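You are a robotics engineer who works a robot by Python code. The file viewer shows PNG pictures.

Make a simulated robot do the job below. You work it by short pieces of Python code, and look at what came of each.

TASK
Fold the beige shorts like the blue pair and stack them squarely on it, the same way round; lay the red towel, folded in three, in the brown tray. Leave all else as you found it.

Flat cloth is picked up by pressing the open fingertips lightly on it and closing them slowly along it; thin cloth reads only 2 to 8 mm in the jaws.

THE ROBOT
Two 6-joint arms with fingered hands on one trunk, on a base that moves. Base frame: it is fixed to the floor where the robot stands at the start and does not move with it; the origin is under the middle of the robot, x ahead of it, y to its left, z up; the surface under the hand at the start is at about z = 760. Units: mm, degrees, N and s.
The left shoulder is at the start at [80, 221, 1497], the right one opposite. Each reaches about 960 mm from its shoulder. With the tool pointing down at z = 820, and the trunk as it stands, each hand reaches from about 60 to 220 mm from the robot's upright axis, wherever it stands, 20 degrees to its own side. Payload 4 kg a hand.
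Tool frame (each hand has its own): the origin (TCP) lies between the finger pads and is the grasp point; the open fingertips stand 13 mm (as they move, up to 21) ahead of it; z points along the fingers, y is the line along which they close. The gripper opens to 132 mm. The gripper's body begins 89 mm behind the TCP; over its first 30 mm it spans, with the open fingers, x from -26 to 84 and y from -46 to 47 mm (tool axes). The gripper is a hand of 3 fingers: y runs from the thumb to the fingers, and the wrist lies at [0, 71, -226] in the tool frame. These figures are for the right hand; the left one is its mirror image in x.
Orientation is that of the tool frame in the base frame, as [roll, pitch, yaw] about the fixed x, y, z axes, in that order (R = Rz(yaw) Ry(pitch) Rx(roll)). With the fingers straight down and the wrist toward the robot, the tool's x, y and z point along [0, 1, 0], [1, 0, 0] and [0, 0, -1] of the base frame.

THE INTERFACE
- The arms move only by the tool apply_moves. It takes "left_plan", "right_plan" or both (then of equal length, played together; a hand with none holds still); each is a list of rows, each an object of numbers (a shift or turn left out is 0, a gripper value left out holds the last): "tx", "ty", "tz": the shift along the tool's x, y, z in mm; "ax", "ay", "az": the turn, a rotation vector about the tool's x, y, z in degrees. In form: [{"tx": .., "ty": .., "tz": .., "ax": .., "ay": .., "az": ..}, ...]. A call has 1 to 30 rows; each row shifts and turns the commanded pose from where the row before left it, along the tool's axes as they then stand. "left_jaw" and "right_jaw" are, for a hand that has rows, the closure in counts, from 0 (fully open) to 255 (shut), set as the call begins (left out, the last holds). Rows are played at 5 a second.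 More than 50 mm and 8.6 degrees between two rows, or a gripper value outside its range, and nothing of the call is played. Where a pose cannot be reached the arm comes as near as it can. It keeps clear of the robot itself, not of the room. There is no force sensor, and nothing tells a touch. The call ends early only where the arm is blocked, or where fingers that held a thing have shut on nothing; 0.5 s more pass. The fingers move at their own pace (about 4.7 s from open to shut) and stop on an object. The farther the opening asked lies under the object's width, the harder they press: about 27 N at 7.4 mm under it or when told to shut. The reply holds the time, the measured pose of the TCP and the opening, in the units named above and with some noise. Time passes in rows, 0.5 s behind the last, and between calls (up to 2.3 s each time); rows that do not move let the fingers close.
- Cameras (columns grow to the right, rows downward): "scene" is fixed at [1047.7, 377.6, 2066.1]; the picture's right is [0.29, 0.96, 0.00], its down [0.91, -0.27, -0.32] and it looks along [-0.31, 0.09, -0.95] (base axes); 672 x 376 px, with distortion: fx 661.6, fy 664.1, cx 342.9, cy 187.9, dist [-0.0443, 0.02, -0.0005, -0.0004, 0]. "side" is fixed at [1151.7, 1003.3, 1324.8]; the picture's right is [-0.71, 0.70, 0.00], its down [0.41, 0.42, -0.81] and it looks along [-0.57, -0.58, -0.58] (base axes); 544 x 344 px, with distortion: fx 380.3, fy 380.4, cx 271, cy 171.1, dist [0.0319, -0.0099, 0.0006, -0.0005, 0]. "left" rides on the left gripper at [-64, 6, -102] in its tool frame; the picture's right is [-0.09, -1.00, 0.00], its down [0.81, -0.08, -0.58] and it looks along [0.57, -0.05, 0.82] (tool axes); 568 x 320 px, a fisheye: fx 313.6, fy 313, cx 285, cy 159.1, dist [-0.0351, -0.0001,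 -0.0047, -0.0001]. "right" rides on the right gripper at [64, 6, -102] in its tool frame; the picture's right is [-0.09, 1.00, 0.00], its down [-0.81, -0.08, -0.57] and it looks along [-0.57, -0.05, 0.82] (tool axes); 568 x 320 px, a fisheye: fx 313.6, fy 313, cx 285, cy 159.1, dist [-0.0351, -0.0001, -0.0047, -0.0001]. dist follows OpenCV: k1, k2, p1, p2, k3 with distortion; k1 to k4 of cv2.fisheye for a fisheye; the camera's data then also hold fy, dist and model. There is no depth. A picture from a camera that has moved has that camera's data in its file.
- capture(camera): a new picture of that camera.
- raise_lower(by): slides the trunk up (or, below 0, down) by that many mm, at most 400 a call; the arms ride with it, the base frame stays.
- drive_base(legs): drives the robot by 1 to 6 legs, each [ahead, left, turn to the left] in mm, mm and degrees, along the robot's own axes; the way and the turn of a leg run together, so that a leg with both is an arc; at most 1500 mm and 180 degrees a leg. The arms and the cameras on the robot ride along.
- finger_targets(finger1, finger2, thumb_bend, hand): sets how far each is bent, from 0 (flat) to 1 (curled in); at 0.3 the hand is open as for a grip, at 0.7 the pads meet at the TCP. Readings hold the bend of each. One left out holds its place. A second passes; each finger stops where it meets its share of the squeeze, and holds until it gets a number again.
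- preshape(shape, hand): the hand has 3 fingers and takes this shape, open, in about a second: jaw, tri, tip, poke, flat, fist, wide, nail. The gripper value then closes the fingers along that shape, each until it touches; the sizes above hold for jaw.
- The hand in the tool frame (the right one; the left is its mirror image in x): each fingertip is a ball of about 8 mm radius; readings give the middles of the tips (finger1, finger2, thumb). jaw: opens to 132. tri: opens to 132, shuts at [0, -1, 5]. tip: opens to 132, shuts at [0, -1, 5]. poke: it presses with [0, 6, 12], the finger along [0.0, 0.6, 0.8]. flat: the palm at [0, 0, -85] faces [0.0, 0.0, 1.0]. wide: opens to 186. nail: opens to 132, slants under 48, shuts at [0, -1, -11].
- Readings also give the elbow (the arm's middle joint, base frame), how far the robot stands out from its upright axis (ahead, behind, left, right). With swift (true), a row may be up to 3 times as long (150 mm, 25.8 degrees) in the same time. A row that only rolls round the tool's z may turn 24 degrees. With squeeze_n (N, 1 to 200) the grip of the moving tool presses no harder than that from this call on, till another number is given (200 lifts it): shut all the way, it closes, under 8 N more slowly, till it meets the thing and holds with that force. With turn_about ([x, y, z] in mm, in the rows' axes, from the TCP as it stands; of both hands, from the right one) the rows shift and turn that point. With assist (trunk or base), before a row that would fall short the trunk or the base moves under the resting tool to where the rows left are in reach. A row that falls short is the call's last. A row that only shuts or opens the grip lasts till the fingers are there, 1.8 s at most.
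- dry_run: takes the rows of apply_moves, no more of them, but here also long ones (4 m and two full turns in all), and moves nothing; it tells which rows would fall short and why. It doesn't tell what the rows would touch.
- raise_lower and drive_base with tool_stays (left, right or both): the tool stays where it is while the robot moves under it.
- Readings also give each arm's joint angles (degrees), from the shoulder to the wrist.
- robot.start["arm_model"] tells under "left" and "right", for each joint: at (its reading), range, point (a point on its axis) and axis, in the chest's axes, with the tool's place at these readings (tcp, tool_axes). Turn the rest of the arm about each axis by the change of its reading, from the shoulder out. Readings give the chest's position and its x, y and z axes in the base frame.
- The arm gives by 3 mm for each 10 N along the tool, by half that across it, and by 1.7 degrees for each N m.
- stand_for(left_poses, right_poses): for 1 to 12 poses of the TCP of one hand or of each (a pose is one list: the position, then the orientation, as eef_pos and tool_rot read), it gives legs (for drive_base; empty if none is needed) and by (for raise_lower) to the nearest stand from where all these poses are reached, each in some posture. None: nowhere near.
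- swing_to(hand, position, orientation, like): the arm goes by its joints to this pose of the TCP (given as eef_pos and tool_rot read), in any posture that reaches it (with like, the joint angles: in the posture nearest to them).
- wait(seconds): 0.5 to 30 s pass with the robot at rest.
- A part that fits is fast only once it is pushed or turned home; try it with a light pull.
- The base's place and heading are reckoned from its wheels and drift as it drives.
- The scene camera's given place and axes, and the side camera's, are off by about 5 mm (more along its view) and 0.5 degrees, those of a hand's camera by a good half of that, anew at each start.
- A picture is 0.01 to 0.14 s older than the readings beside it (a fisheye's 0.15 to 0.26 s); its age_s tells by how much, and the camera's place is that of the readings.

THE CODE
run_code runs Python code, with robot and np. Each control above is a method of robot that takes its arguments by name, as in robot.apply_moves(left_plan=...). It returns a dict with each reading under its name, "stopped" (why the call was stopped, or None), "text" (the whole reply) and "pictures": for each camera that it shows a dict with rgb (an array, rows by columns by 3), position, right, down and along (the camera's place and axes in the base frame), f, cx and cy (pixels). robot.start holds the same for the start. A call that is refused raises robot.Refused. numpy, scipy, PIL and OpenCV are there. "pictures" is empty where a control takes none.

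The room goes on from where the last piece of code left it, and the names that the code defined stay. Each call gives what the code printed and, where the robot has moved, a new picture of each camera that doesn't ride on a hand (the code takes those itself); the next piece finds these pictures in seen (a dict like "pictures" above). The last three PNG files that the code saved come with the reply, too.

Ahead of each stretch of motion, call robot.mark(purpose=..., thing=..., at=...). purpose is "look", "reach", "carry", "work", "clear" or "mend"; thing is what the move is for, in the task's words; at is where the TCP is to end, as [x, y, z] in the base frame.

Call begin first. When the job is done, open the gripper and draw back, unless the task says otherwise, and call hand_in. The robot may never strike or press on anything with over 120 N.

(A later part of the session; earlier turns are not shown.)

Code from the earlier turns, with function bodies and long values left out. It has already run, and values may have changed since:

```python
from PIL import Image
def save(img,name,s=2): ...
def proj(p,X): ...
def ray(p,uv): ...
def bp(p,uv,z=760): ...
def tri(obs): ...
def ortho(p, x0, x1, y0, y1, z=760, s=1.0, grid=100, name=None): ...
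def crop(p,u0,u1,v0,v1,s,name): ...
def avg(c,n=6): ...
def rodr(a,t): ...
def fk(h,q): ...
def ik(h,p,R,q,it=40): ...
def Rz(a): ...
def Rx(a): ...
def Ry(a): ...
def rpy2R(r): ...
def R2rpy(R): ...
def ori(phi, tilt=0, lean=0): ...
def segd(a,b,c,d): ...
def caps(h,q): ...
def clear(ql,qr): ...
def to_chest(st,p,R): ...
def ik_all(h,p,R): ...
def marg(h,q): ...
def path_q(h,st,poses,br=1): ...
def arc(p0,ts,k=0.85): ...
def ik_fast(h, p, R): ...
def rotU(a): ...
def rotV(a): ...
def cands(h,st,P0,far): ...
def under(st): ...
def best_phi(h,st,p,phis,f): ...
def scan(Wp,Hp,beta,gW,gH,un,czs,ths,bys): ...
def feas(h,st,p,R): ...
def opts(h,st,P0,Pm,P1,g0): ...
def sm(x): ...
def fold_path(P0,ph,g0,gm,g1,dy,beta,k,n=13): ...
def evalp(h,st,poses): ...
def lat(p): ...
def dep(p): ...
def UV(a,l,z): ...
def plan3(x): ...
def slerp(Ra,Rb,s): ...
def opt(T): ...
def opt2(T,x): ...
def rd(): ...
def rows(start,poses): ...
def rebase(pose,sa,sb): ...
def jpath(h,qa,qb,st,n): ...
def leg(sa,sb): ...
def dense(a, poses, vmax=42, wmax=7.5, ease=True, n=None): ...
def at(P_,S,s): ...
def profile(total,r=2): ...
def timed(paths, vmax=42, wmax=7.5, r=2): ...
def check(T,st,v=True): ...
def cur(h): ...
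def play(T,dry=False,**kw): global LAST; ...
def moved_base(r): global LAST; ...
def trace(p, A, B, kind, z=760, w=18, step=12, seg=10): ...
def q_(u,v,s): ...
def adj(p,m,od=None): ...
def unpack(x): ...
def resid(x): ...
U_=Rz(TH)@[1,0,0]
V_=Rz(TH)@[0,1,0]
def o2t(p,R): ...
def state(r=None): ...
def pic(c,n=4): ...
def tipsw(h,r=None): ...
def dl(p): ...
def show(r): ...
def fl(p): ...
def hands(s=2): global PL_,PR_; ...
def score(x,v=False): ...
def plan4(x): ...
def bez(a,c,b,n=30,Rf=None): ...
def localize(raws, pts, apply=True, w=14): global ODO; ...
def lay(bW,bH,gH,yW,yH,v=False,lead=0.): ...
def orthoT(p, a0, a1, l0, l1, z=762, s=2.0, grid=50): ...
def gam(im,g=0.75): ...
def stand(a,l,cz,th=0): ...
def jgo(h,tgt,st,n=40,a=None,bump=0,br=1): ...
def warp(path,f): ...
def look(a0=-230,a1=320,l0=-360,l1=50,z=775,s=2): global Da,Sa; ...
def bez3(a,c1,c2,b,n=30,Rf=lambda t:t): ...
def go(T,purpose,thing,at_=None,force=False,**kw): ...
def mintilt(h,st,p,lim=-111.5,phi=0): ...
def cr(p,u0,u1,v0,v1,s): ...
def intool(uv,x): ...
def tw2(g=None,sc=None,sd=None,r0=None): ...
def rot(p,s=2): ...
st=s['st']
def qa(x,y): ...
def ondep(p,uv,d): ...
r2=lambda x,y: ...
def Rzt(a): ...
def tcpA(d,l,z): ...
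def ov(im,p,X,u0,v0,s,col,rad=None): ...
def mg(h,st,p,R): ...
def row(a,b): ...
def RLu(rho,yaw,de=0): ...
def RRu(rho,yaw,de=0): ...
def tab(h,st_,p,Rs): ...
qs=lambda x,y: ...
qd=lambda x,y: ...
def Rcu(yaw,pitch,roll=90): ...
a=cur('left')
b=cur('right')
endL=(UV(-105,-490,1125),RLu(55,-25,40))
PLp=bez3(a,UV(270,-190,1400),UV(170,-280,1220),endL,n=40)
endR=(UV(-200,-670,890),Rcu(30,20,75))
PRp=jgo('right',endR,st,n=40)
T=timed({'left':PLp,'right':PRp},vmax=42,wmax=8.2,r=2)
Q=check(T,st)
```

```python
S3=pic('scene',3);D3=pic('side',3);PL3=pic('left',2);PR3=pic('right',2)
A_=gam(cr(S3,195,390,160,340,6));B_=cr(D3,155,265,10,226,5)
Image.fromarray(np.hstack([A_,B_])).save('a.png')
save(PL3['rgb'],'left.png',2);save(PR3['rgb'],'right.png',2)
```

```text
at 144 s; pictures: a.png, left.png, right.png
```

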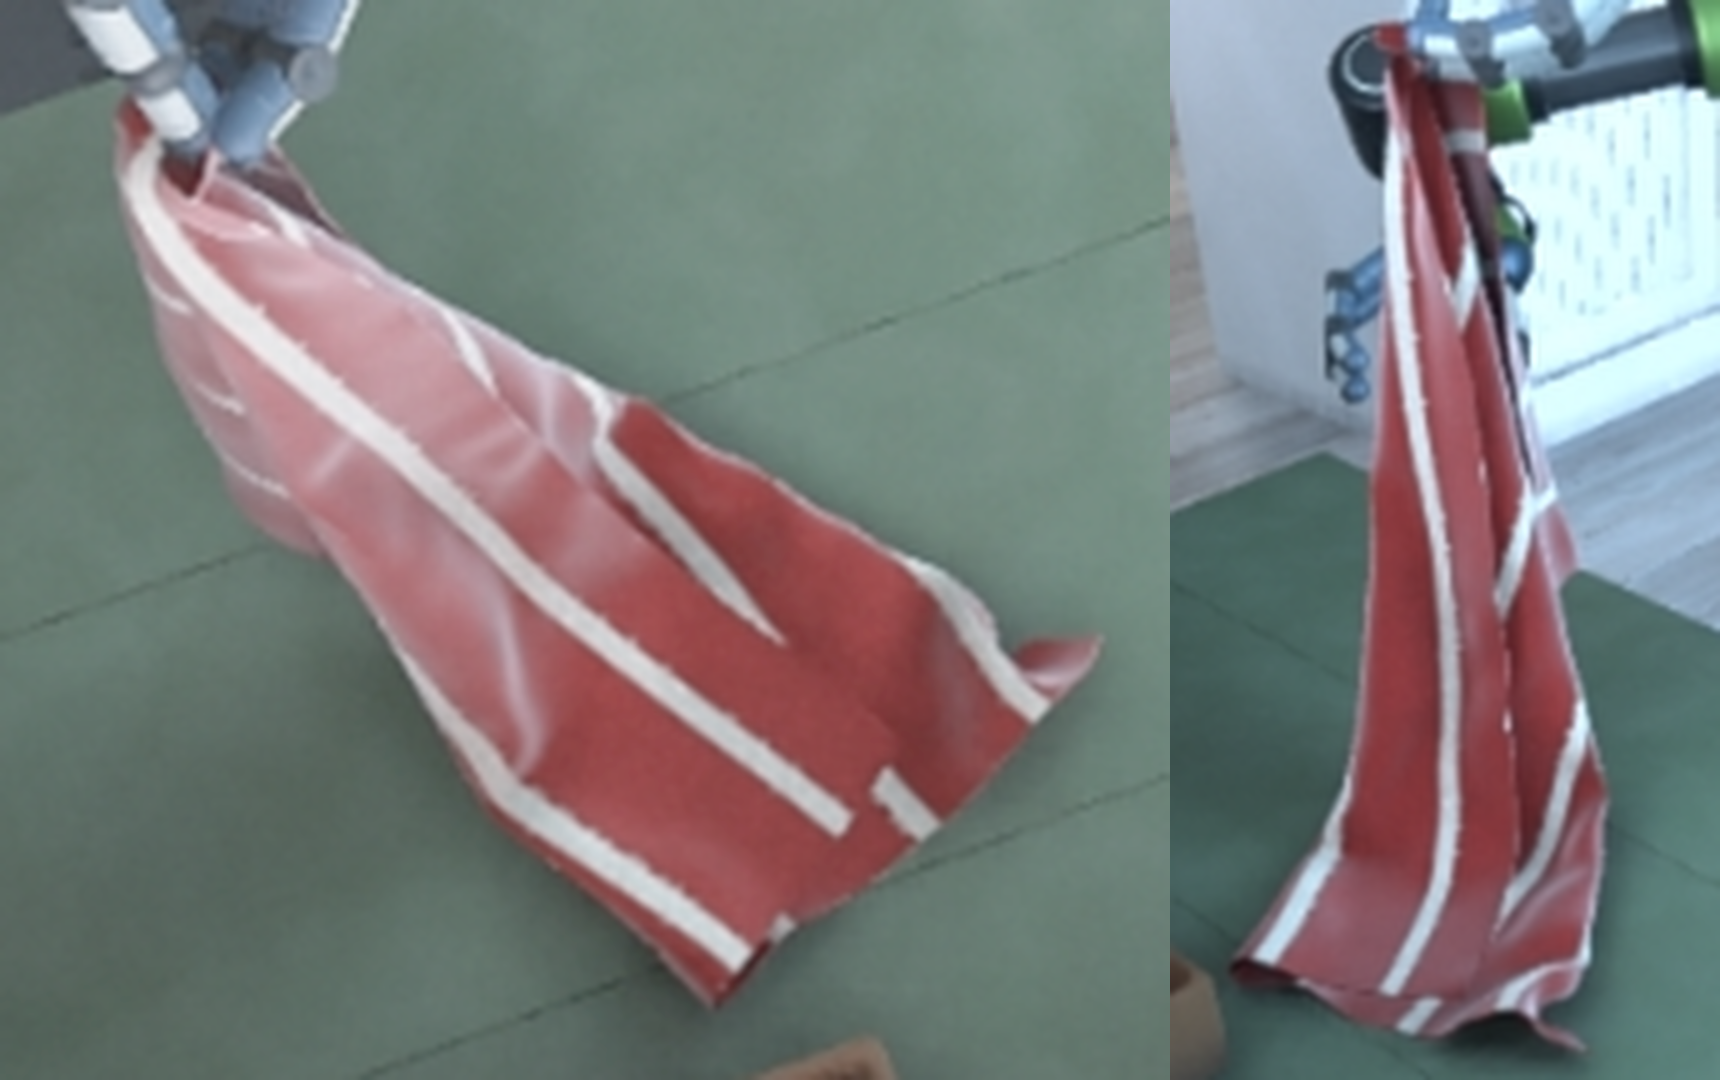

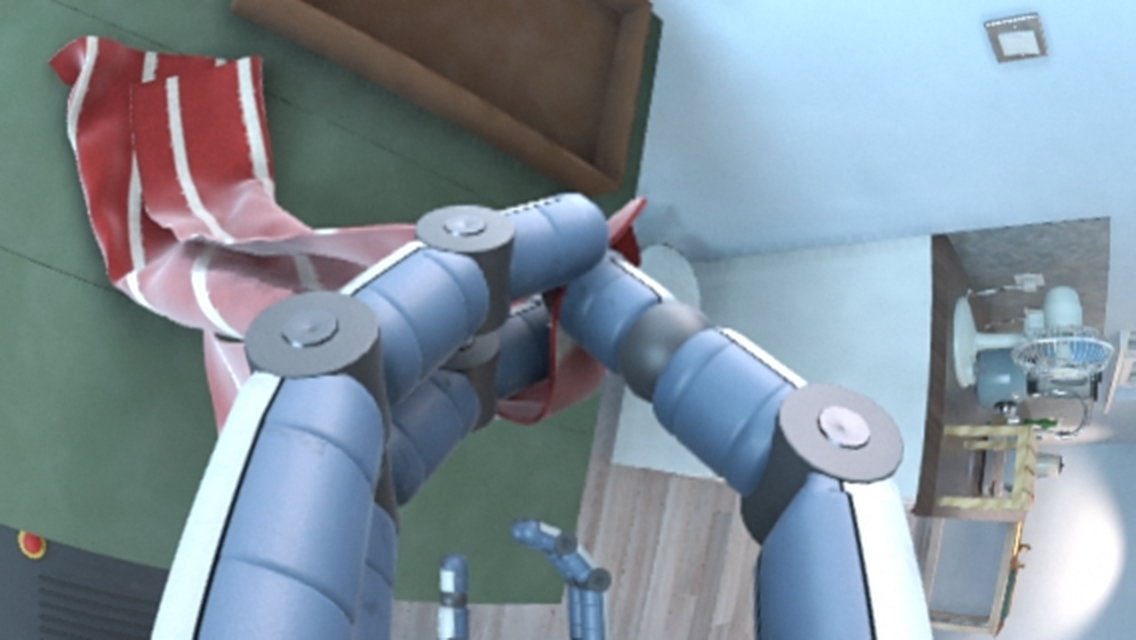

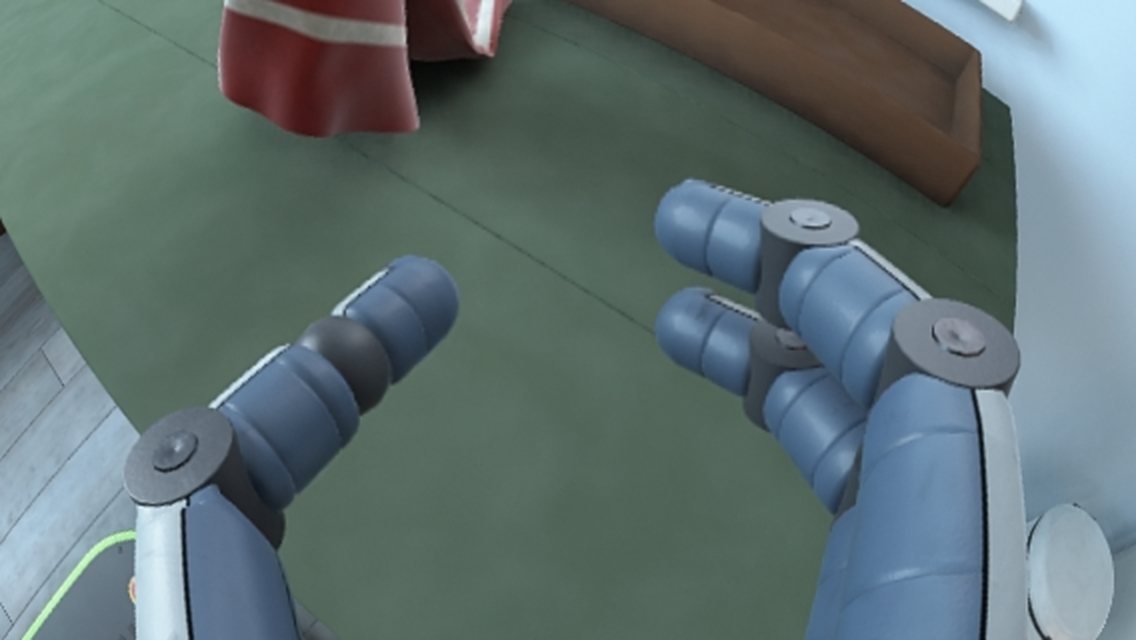

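```python
D3=pic('side',10);PL3=pic('left',6);PR3=pic('right',6);S3=pic('scene',6)
A_=cr(D3,200,250,30,140,10);B_=gam(cr(PL3,85,150,135,245,10));
Image.fromarray(np.hstack([A_,B_])).save('a.png')
Image.fromarray(gam(cr(PR3,95,265,0,80,8))).save('b.png')
print(dl(np.array(PL3['position'])),dl(np.array(PR3['position'])),dl(np.array(D3['position'])))
for nm,uv in dict(l=(222,90),m=(310,135),r=(420,128)).items():
    print(nm,[dl(bp(PR3,q_(*uv,2),z)).round() for z in (860,850,840)])
```

```text
[-138.57 -417.36 1212.64] [-266.64 -698.15  980.71] [ 427.44  169.54 1330.9 ]
l [array([-183., -521.,  860.]), array([-177., -507.,  850.]), array([-170., -492.,  840.])]
m [array([-180., -569.,  860.]), array([-173., -559.,  850.]), array([-166., -548.,  840.])]
r [array([-156., -594.,  860.]), array([-147., -585.,  850.]), array([-138., -577.,  840.])]
at 144 s; pictures: a.png, b.png
```

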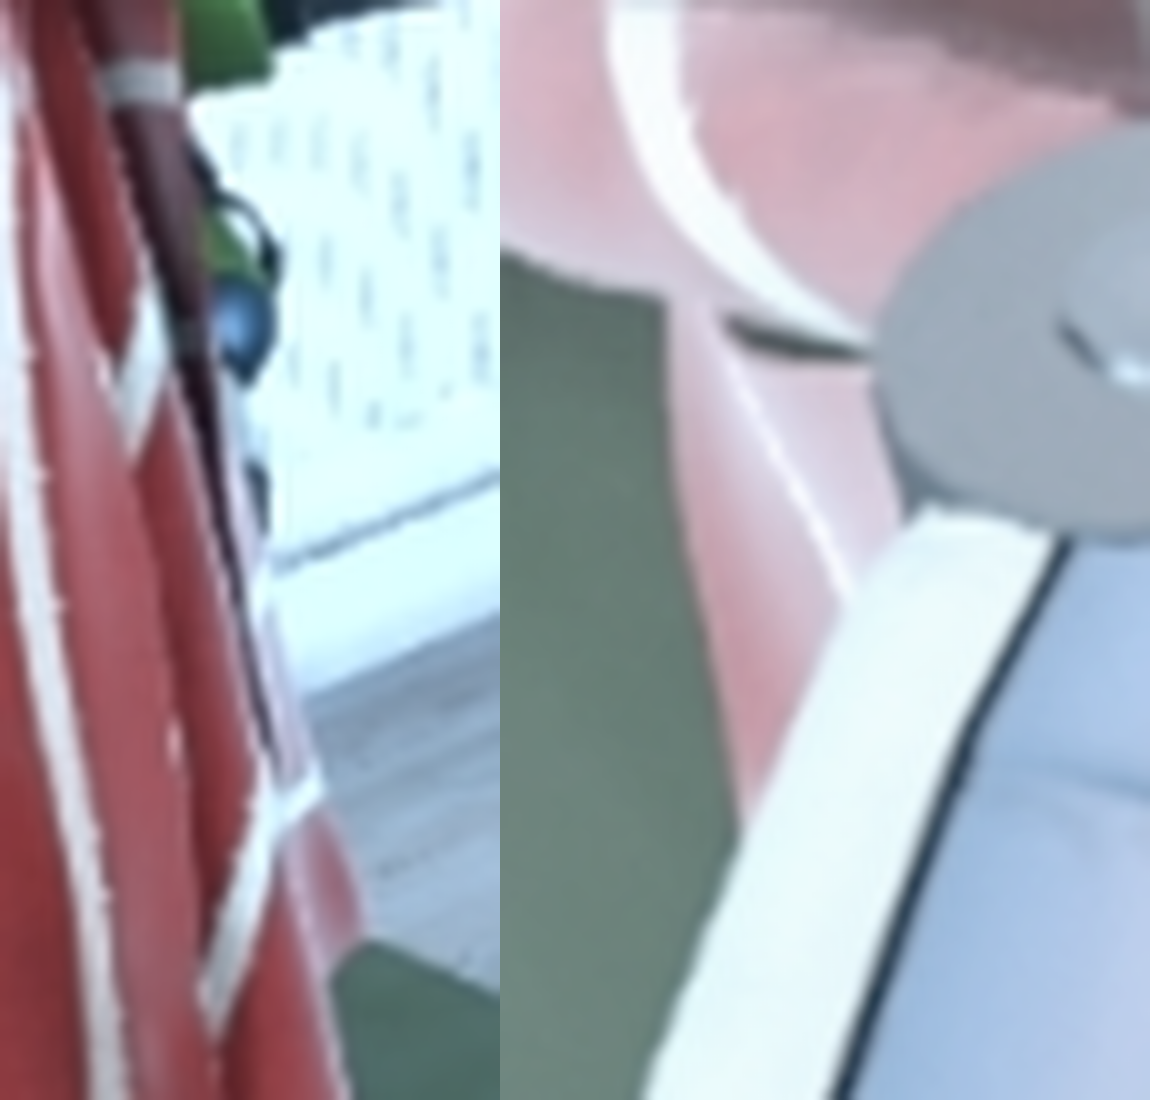

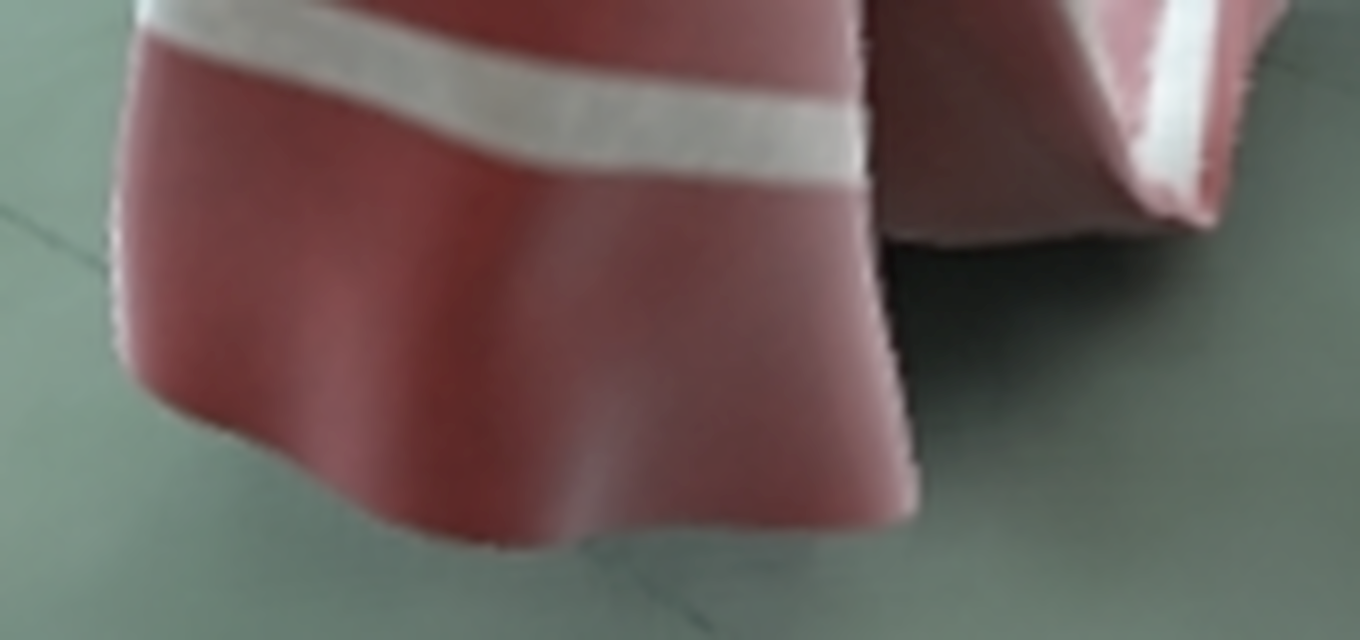

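```python
Image.fromarray(gam(cr(S3,205,275,175,265,12))).save('a.png')
qr=lambda x,y: np.array([95+(x+.5)/8-.5,(y+.5)/8-.5]); qs=lambda x,y: np.array([195+(x+.5)/6-.5,160+(y+.5)/6-.5])
for sxy in ((320,555),(290,548),(260,530),(235,505)):
    for rxy in ((915,515),(750,528),(520,545)):
        X,e=tri([(S3,qs(*sxy)),(PR3,qr(*rxy))]);print(sxy,rxy,dl(X).round(),e,round(np.linalg.norm(X-cur('left')[0])))
```

```text
(320, 555) (915, 515) [ -84. -521.  779.] [2.2, 2.2] 348
(320, 555) (750, 528) [ -92. -514.  776.] [8.3, 8.3] 350
(320, 555) (520, 545) [-104. -504.  777.] [23.1, 23.1] 349
(290, 548) (915, 515) [ -89. -528.  785.] [0.5, 0.5] 342
(290, 548) (750, 528) [ -97. -521.  783.] [9.6, 9.6] 344
(290, 548) (520, 545) [-108. -512.  783.] [23.9, 23.9] 342
(260, 530) (915, 515) [ -96. -535.  793.] [0.4, 0.4] 335
(260, 530) (750, 528) [-103. -528.  791.] [9.3, 9.3] 336
(260, 530) (520, 545) [-115. -520.  791.] [23.1, 23.1] 335
(235, 505) (915, 515) [-104. -541.  801.] [1.7, 1.7] 328
(235, 505) (750, 528) [-111. -534.  799.] [7.6, 7.6] 329
(235, 505) (520, 545) [-122. -526.  799.] [20.8, 20.8] 328
at 144 s; pictures: a.png
```

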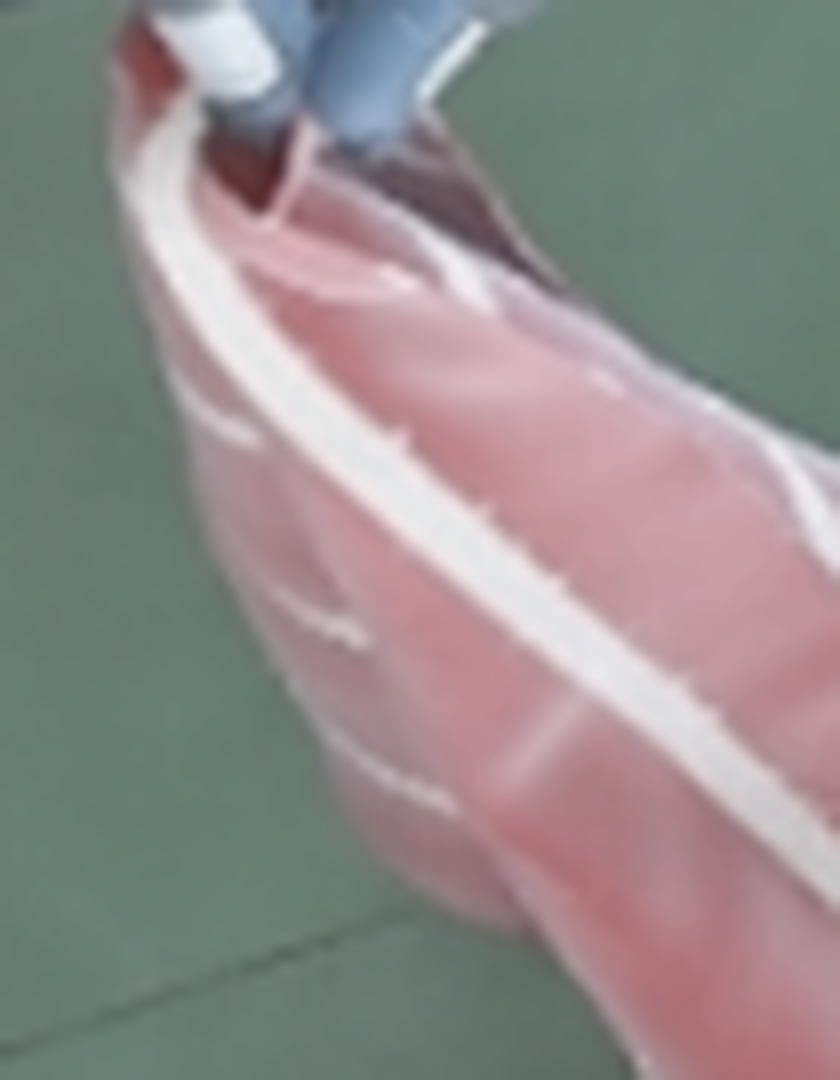

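```python
A0=cur('left')[0]
# silhouette of the fold in scene and right camera at several heights
for z in (800,830,860):
    print(z,'scene',[dl(bp(S3,np.array([205+(x+.5)/12-.5,175+(y+.5)/12-.5]),z)).round() for x,y in ((330,790),(400,880),(500,935),(325,735),(450,805))])
    print(z,'right',[dl(bp(PR3,qr(x,y),z)).round() for x,y in ((915,515),(865,140),(520,545),(520,120),(130,380),(145,15))])
for yaw in (45,60,75,90):
    print(yaw,tab('right',st,UV(-92,-518,825),[Rcu(yaw,p_,90) for p_ in (20,35,50,65)]))
```

```text
800 scene [array([-113., -541.,  800.]), array([ -94., -534.,  800.]), array([ -80., -522.,  800.]), array([-122., -539.,  800.]), array([-103., -523.,  800.])]
800 right [array([-102., -542.,  800.]), array([ -43., -475.,  800.]), array([-135., -509.,  800.]), array([ -70., -429.,  800.]), array([-144., -437.,  800.]), array([ -82., -339.,  800.])]
830 scene [array([-103., -538.,  830.]), array([ -85., -532.,  830.]), array([ -71., -520.,  830.]), array([-113., -536.,  830.]), array([ -94., -521.,  830.])]
830 right [array([-129., -568.,  830.]), array([ -81., -512.,  830.]), array([-157., -541.,  830.]), array([-103., -474.,  830.]), array([-165., -481.,  830.]), array([-113., -399.,  830.])]
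860 scene [array([ -94., -536.,  860.]), array([ -77., -530.,  860.]), array([ -63., -518.,  860.]), array([-103., -534.,  860.]), array([ -85., -519.,  860.])]
860 right [array([-157., -594.,  860.]), array([-118., -549.,  860.]), array([-179., -572.,  860.]), array([-135., -519.,  860.]), array([-185., -524.,  860.]), array([-143., -459.,  860.])]
45  28( -86  -8)  28( -86  12)  24( -90  30)  17( -97  46)
60  14(-100 -14)  14(-100   3)  11(-103  19)   7(-107  34)
75   4(-110 -25)   3(-111  -6)   2(-112   8)   0(-115  20)
90      x       -2(-117 -20)  -4(-119  -5)  -6(-121   6)
at 144 s; pictures: none, as the robot has not moved
```

```python
def tabq(h,st_,p,Rs):
    for nm,R in Rs:
        q,L=mg(h,st_,p,R); print('  ',nm,None if q is None else (q.round(),round(L),round(marg(h,q))))
tabq('right',st,UV(-100,-505,830),[((y,p_,r_),Rcu(y,p_,r_)) for r_ in (90,-90) for y in (60,75,90) for p_ in (25,45)])
X,e=tri([(S3,np.array([270,101.])),(D3,np.array([352,172.]))]) if False else (None,None)
for uv in ((188,126),(271,102)):
    print([dl(bp(S3,np.array(uv,float),z)).round() for z in (200,300,400)])
Image.fromarray(np.hstack([gam(cr(S3,140,330,0,190,4)),cr(D3,290,420,0,190,4)])).save('a.png')
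print(robot.dry_run(right_plan=[{'tz':0.1}])['text'])
```

```text
(60, 25, 90) (array([  5.,   3.,  69.,  66., -99.,  -6.]), 636, 16)
   (60, 45, 90) (array([  -1.,    3.,   80.,   54., -101.,   17.]), 599, 14)
   (75, 25, 90) (array([   4.,   13.,   55.,   59., -110.,  -16.]), 670, 5)
   (75, 45, 90) (array([  -1.,   11.,   70.,   49., -112.,    6.]), 630, 3)
   (90, 25, 90) (array([   3.,   26.,   35.,   48., -116.,  -30.]), 706, -1)
   (90, 45, 90) (array([  -3.,   19.,   59.,   41., -119.,   -7.]), 661, -4)
   (60, 25, -90) (array([ -9., -15.,  87.,  84.,  -7., 167.]), 574, 5)
   (60, 45, -90) (array([ -16.,  -14.,   97.,  -12.,  -27., -108.]), 533, 50)
   (75, 25, -90) (array([ -1., -10.,  82.,  82., -30., 161.]), 592, 11)
   (75, 45, -90) (array([  -9.,  -10.,   94.,   27.,  -30., -155.]), 545, 17)
   (90, 25, -90) (array([  4.,  -2.,  74.,  80., -48., 156.]), 618, 16)
   (90, 45, -90) (array([ -4.,  -5.,  89.,  47., -43., 178.]), 566, -6)
[array([-695., -605.,  200.]), array([-643., -596.,  300.]), array([-591., -588.,  400.])]
[array([-683., -337.,  200.]), array([-631., -343.,  300.]), array([-580., -349.,  400.])]
every row is in reach
right fingertips at the last pose, as now bent (base frame): [[602.0, 110.0, 906.0], [598.0, 101.0, 884.0], [567.0, 147.0, 882.0]]
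at 144 s; pictures: scene, side, a.png
```

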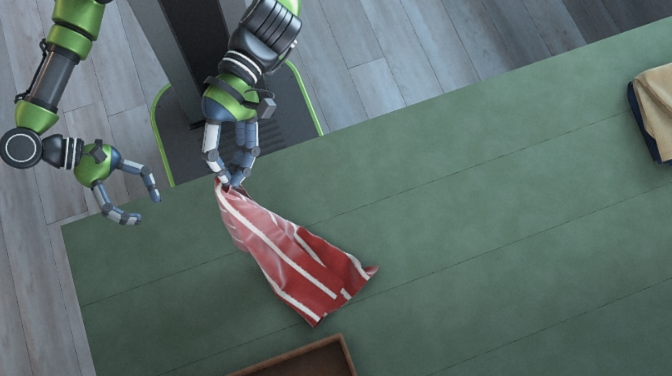

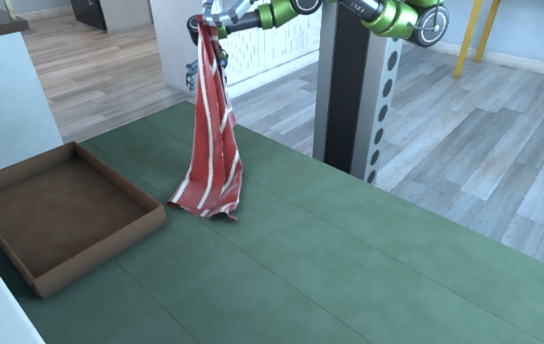

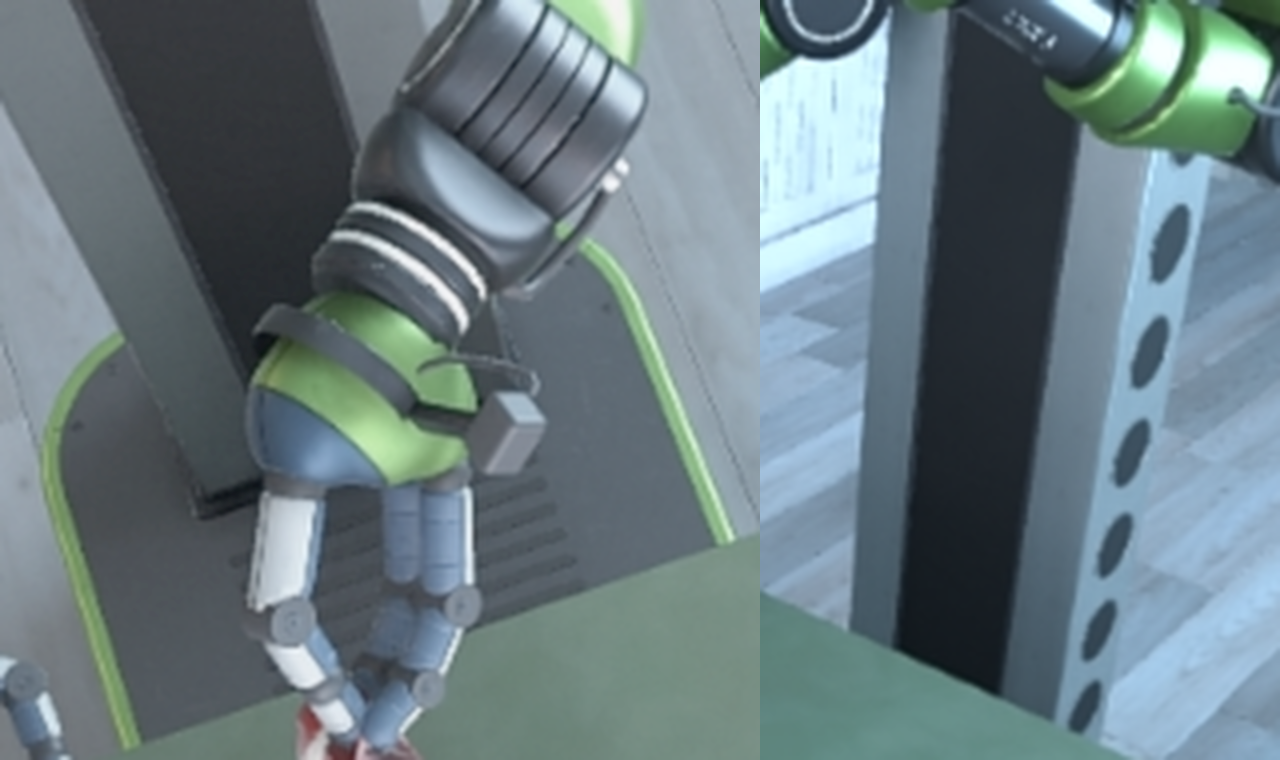

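```python
a=cur('left');b=cur('right')
endL=(UV(-20,-500,1190),RLu(60,-25,35))
endR=(UV(-160,-615,905),Rcu(20,0))
PLp=bez3(a,a[0]+(endL[0]-a[0])/3,a[0]+(endL[0]-a[0])*2/3,endL,n=40)
PRp=jgo('right',endR,st,n=40)
T=timed({'left':PLp,'right':PRp},vmax=25,wmax=7,r=2)
Q=check(T,st);play(T,dry=True)
for pz in ((UV(-45,-550,900),Rcu(15,-10)),(UV(-110,-570,890),Rcu(15,-10)),(UV(-45,-550,900),Rcu(0,-10))):
    print(robot.dry_run(right_plan=rows(b,[pz]))['text'].split('\n')[0], mg('right',st,*pz))
```

```text
left 7 rows; Lmax 381 margin 12.3 max dq [0.87 3.04 1.46 0.06 0.56 1.12] zmin 1128.9 end [-21.65   0.4  128.52  39.83 -41.73 120.33]
right 7 rows; Lmax 564 margin 9.9 max dq [3.54 0.21 2.79 6.63 4.67 1.53] zmin 892.1 end [ 23.06 -24.    89.16  92.91 -83.4  -24.85]
clear [230, 233, 240, 245, 256, 266, 272]
every row is in reach
left fingertips at the last pose, as now bent (base frame): [[760.0, 310.0, 1192.0], [747.0, 296.0, 1178.0], [754.0, 299.0, 1191.0]]
right fingertips at the last pose, as now bent (base frame): [[632.0, 157.0, 917.0], [632.0, 158.0, 893.0], [610.0, 208.0, 905.0]]
every row is in reach (array([ -2.61,  -6.98,  67.01, 117.76, -62.79, -45.7 ]), np.float64(639.9873550280173))
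every row is in reach (array([  2.04, -15.2 ,  72.11, 115.79, -67.73, -46.8 ]), np.float64(624.5897877738922))
every row is in reach (array([-15.39,  -9.46,  69.35, 143.63, -44.47, -65.22]), np.float64(633.0616480483789))
at 144 s; pictures: scene, side
```

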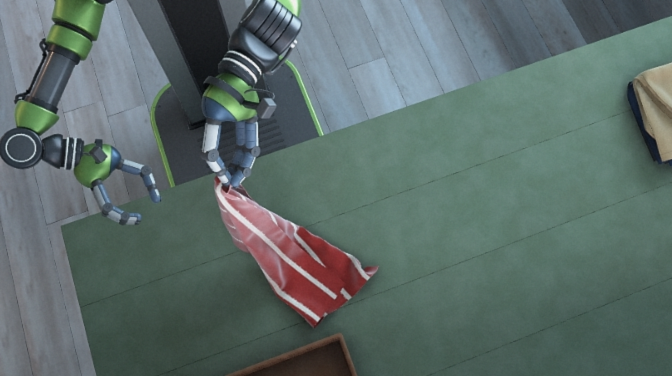

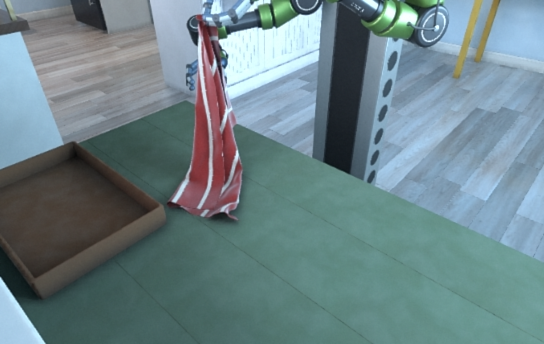

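```python
go(T,'reach','red towel (its other long hem)',at_=endR[0])
```

```text
t 146.2 stopped None stand [ 176.31  300.05    4.02 1440.2 ]
  left pos [ 750.38  305.58 1189.4 ] dl [ -20.44 -501.16 1189.4 ] err [-0.36 -1.18 -0.6 ] gap 0.0 bend [0.72, 0.71, 0.7] 
     tips [[-11.9, 1.9, 5.1], [12.4, 4.2, 5.4], [-0.3, -4.0, 4.2]] tipz [1191.45 1177.53 1190.28] q [-22.3   0.9 128.3  39.3 -41.7 120.3]
  right pos [616.73 179.06 906.6 ] dl [-162.08 -618.67  906.6 ] err [-1.83 -3.79  1.6 ] gap 38.0 bend [0.59, 0.59, 0.58] 
     tips [[11.5, 27.2, 4.7], [-11.8, 25.6, 4.6], [-0.5, -27.6, 4.4]] tipz [919.11 895.77 904.88] q [ 26.  -23.8  91.   89.1 -86.3 -23.8]
at 146 s; pictures: scene, side
```

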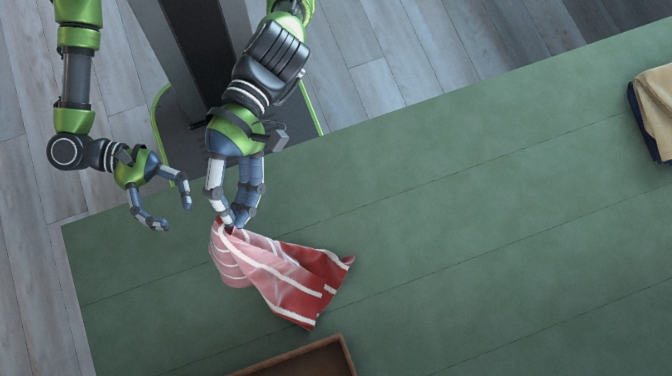

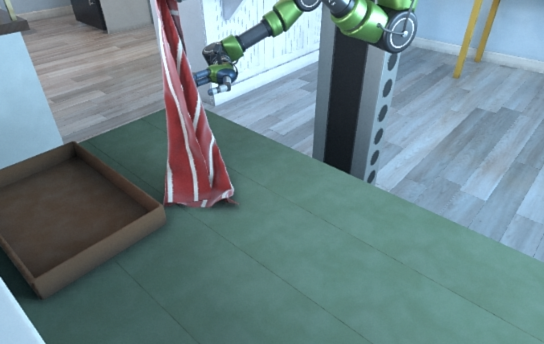

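```python
S4=pic('scene',4);D4=pic('side',4);PL4=pic('left',3);PR4=pic('right',3)
A_=gam(cr(S4,195,390,160,340,6));B_=cr(D4,145,255,0,216,5)
Image.fromarray(np.hstack([A_,B_])).save('a.png')
save(PL4['rgb'],'left.png',2);save(PR4['rgb'],'right.png',2)
```

```text
at 147 s; pictures: a.png, left.png, right.png
```

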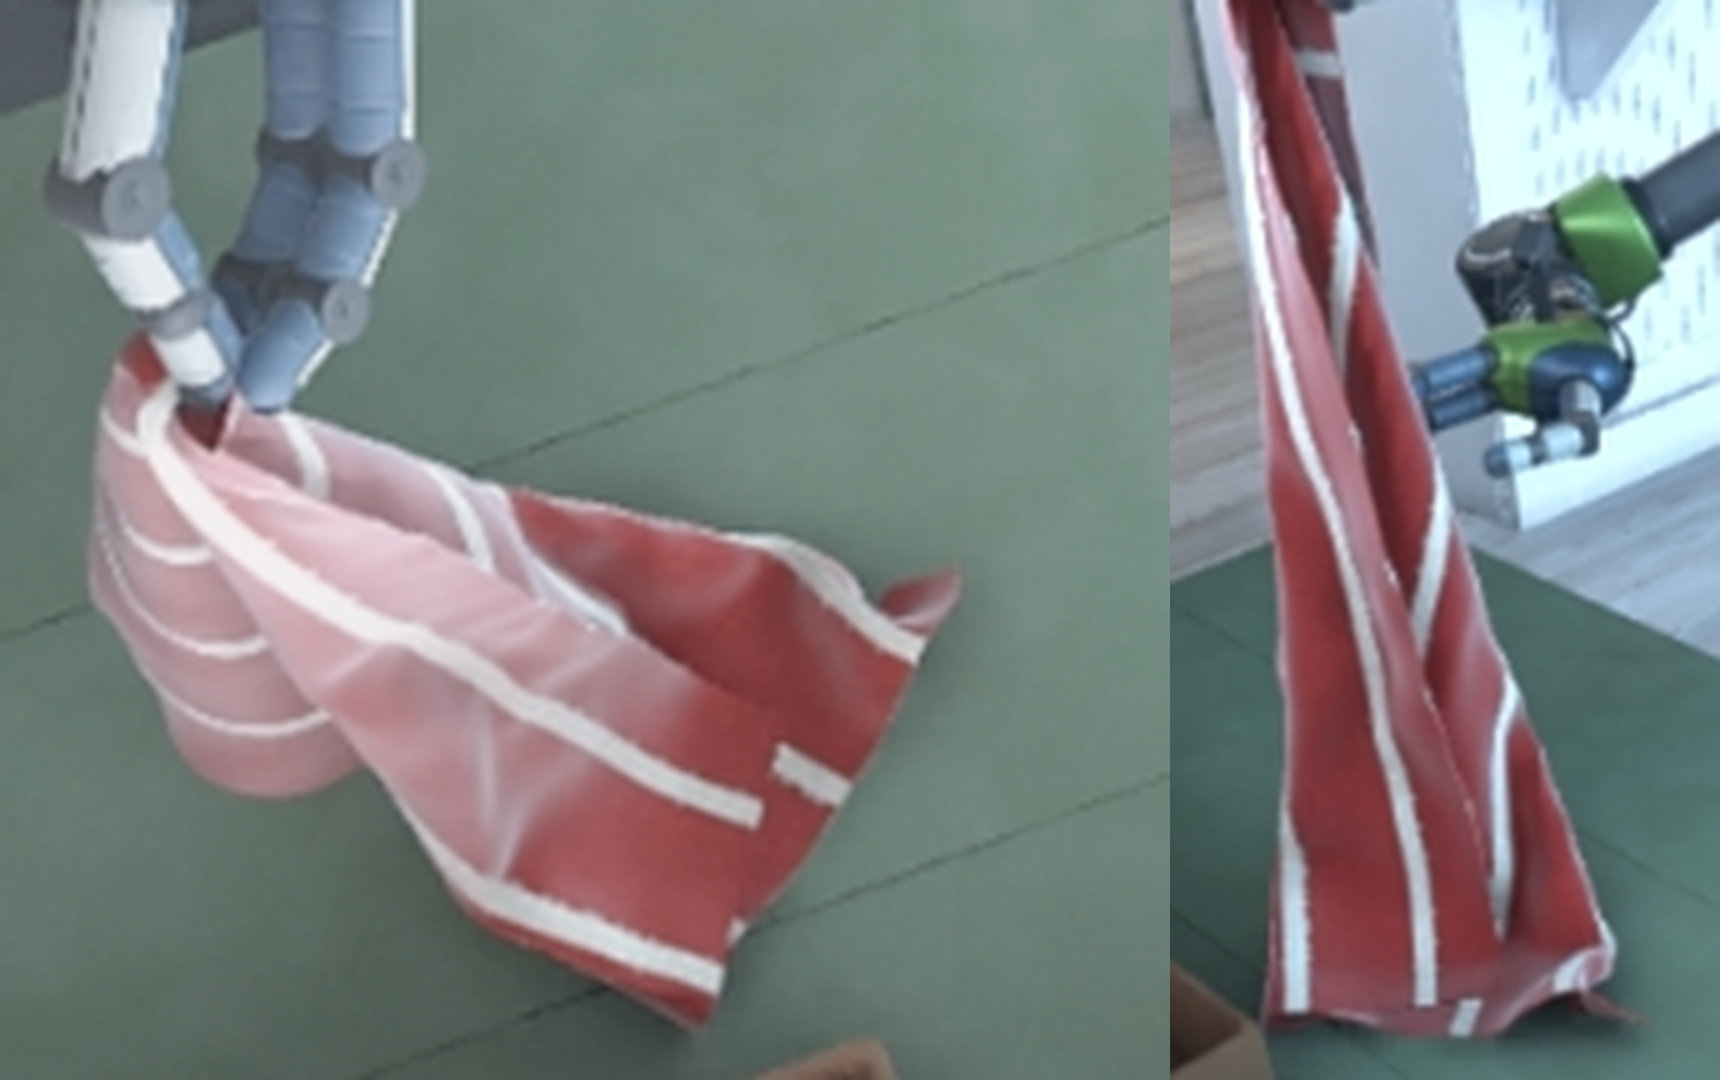

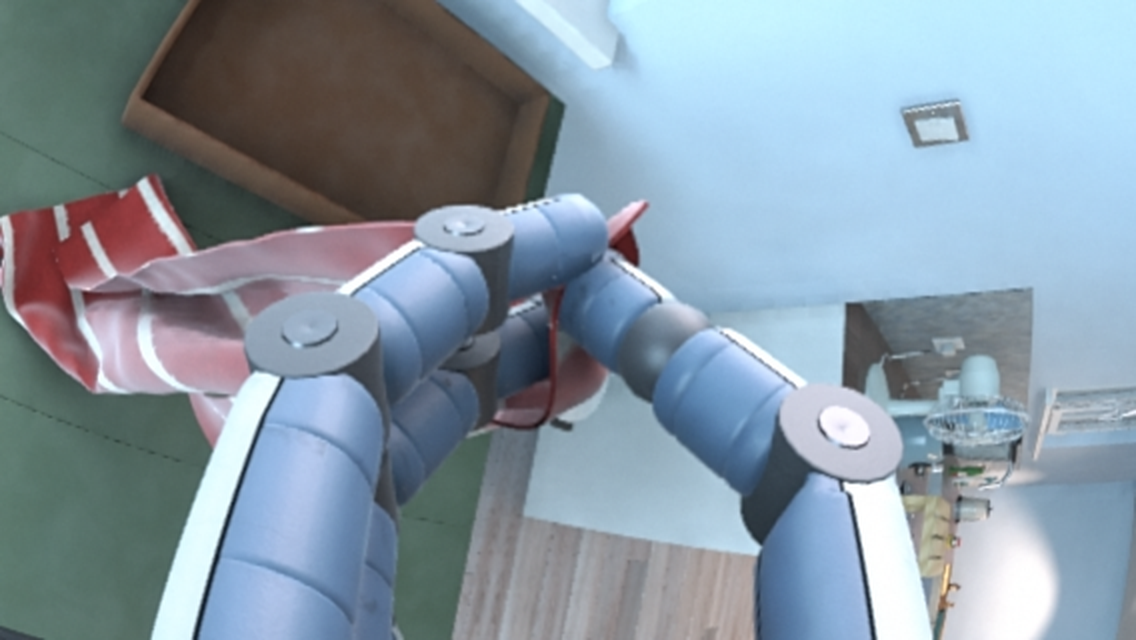

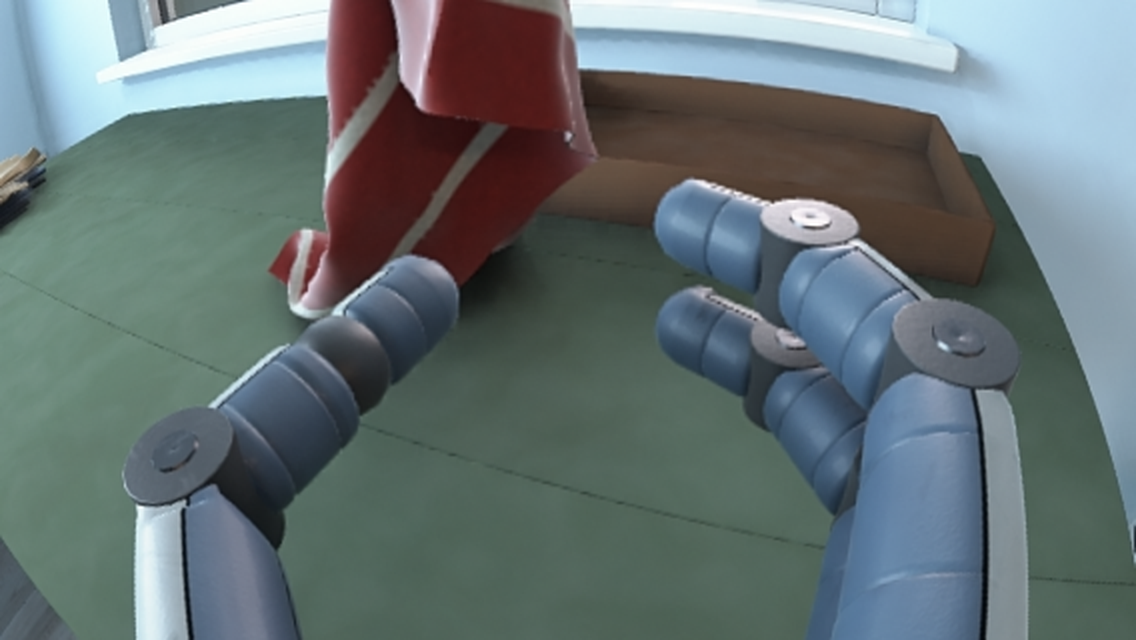

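```python
PR4=pic('right',6);S4=pic('scene',6)
Image.fromarray(gam(cr(PR4,185,315,0,100,10))).save('b.png')
Image.fromarray(gam(cr(S4,200,270,205,300,12))).save('a.png')
qs=lambda x,y: np.array([195+(x+.5)/6-.5,160+(y+.5)/6-.5])
for sxy,rxy in (((92,595),(570,131)),((95,570),(570,131)),((140,660),(578,150)),((190,765),(595,158)),((165,720),(595,158))):
    X,e=tri([(S4,qs(*sxy)),(PR4,q_(*rxy,2))]);print(sxy,rxy,dl(X).round(),e,round(np.linalg.norm(X-cur('left')[0])))
print(dl(np.array(PR4['position'])))
```

```text
(92, 595) (570, 131) [ -63. -581.  900.] [0.2, 0.2] 305
(95, 570) (570, 131) [ -69. -580.  901.] [2.5, 2.5] 304
(140, 660) (578, 150) [ -43. -575.  885.] [0.2, 0.2] 315
(190, 765) (595, 158) [ -11. -571.  869.] [0.7, 0.7] 329
(165, 720) (595, 158) [ -25. -575.  874.] [0.6, 0.6] 324
[-250.82 -658.16  969.41]
at 147 s; pictures: b.png, a.png
```

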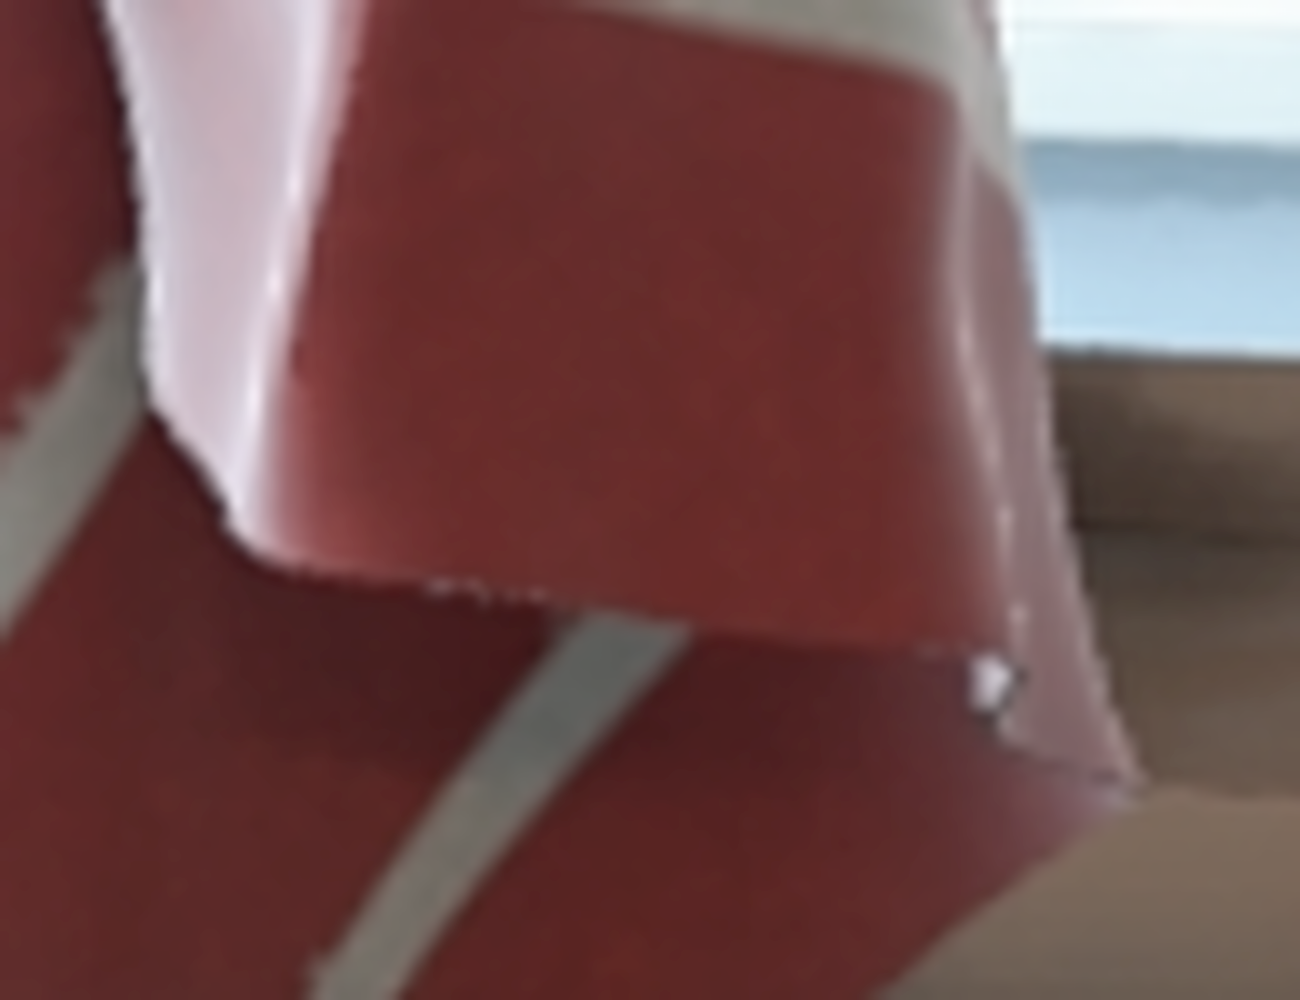

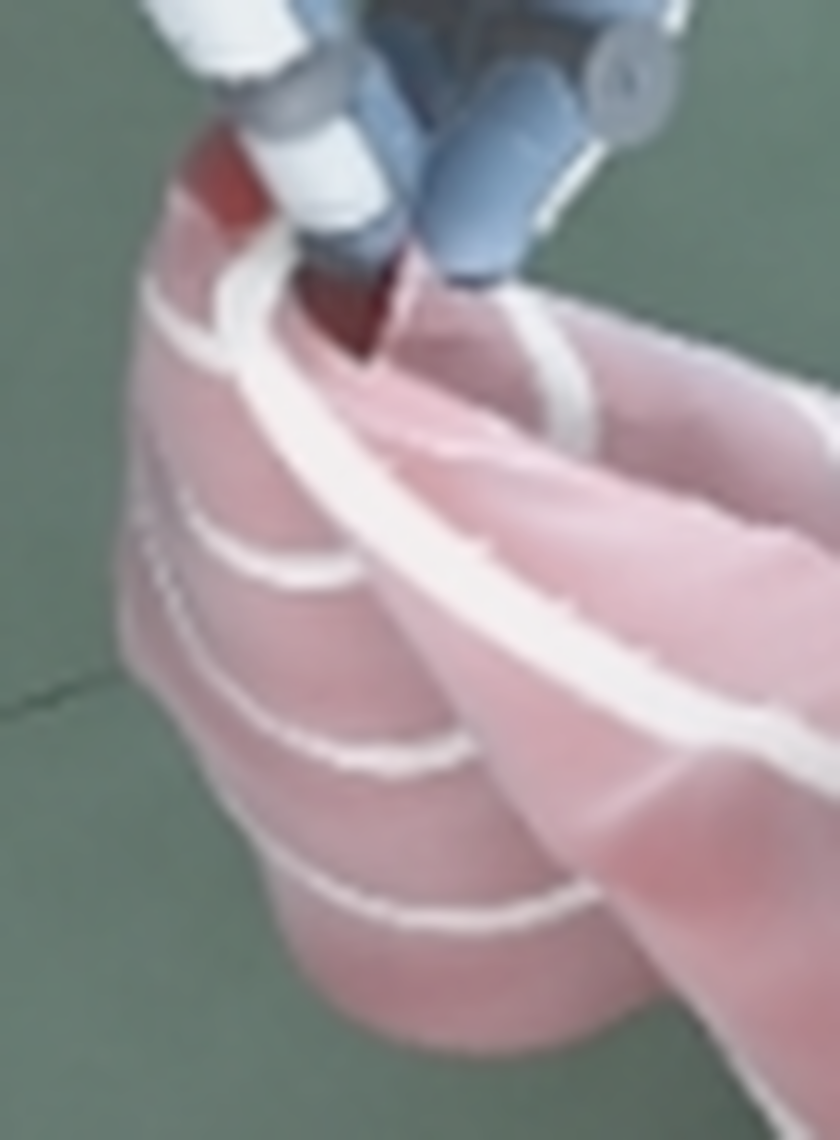

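```python
RP=Rcu(10,-15,78)
gP=(UV(-29,-570,897),RP)
b=cur('right')
P=bez3(b,b[0]+U_*25+V_*25-[0,0,22],gP[0]-RP[:,2]*75-[0,0,8],gP,Rf=lambda t:t*1.6)
T=timed({'right':P},vmax=24,wmax=7,r=2)
Q=check(T,st);print(np.array([dl(p[0]+p[1]@np.array([0,-27.6,4.4])) for p in T['right']]).round())
if go(T,'reach','red towel (its other long hem)'):
    PR5=pic('right',2);S5=pic('scene',2);save(PR5['rgb'],'right.png',2);Image.fromarray(gam(cr(S5,150,300,180,310,8))).save('a.png')
```

```text
right 9 rows; Lmax 650 margin 34.6 max dq [ 6.74  3.63  6.2   7.94  7.04 10.87] zmin 882.0 end [ -2.38  -5.17  63.53 120.   -56.57 -60.97]
clear [273, 273, 273, 271, 265, 258, 246, 236, 232]
[[-160. -583.  901.]
 [-150. -576.  893.]
 [-131. -567.  884.]
 [-110. -560.  879.]
 [ -89. -554.  878.]
 [ -68. -550.  881.]
 [ -48. -546.  886.]
 [ -35. -544.  890.]
 [ -28. -542.  893.]]
t 149.5 stopped None stand [ 176.31  300.05    4.02 1440.2 ]
  left pos [ 750.48  305.68 1189.1 ] dl [ -20.33 -501.06 1189.1 ] err [-0.26 -1.08 -0.9 ] gap 0.0 bend [0.72, 0.71, 0.7] 
     tips [[-11.9, 1.9, 5.1], [12.4, 4.2, 5.4], [-0.3, -4.0, 4.2]] tipz [1191.16 1177.24 1189.99] q [-22.3   0.8 128.3  39.5 -41.6 120.2]
  right pos [743.12 236.11 896.1 ] dl [ -32.23 -570.    896.1 ] err [-3.22 -0.21 -0.9 ] gap 38.0 bend [0.59, 0.59, 0.58] 
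     tips [[11.5, 27.2, 4.7], [-11.8, 25.6, 4.6], [-0.5, -27.6, 4.4]] tipz [914.53 892.24 890.17] q [ -0.2  -5.7  65.3 115.  -57.8 -58.5]
at 150 s; pictures: scene, side, right.png, a.png
```

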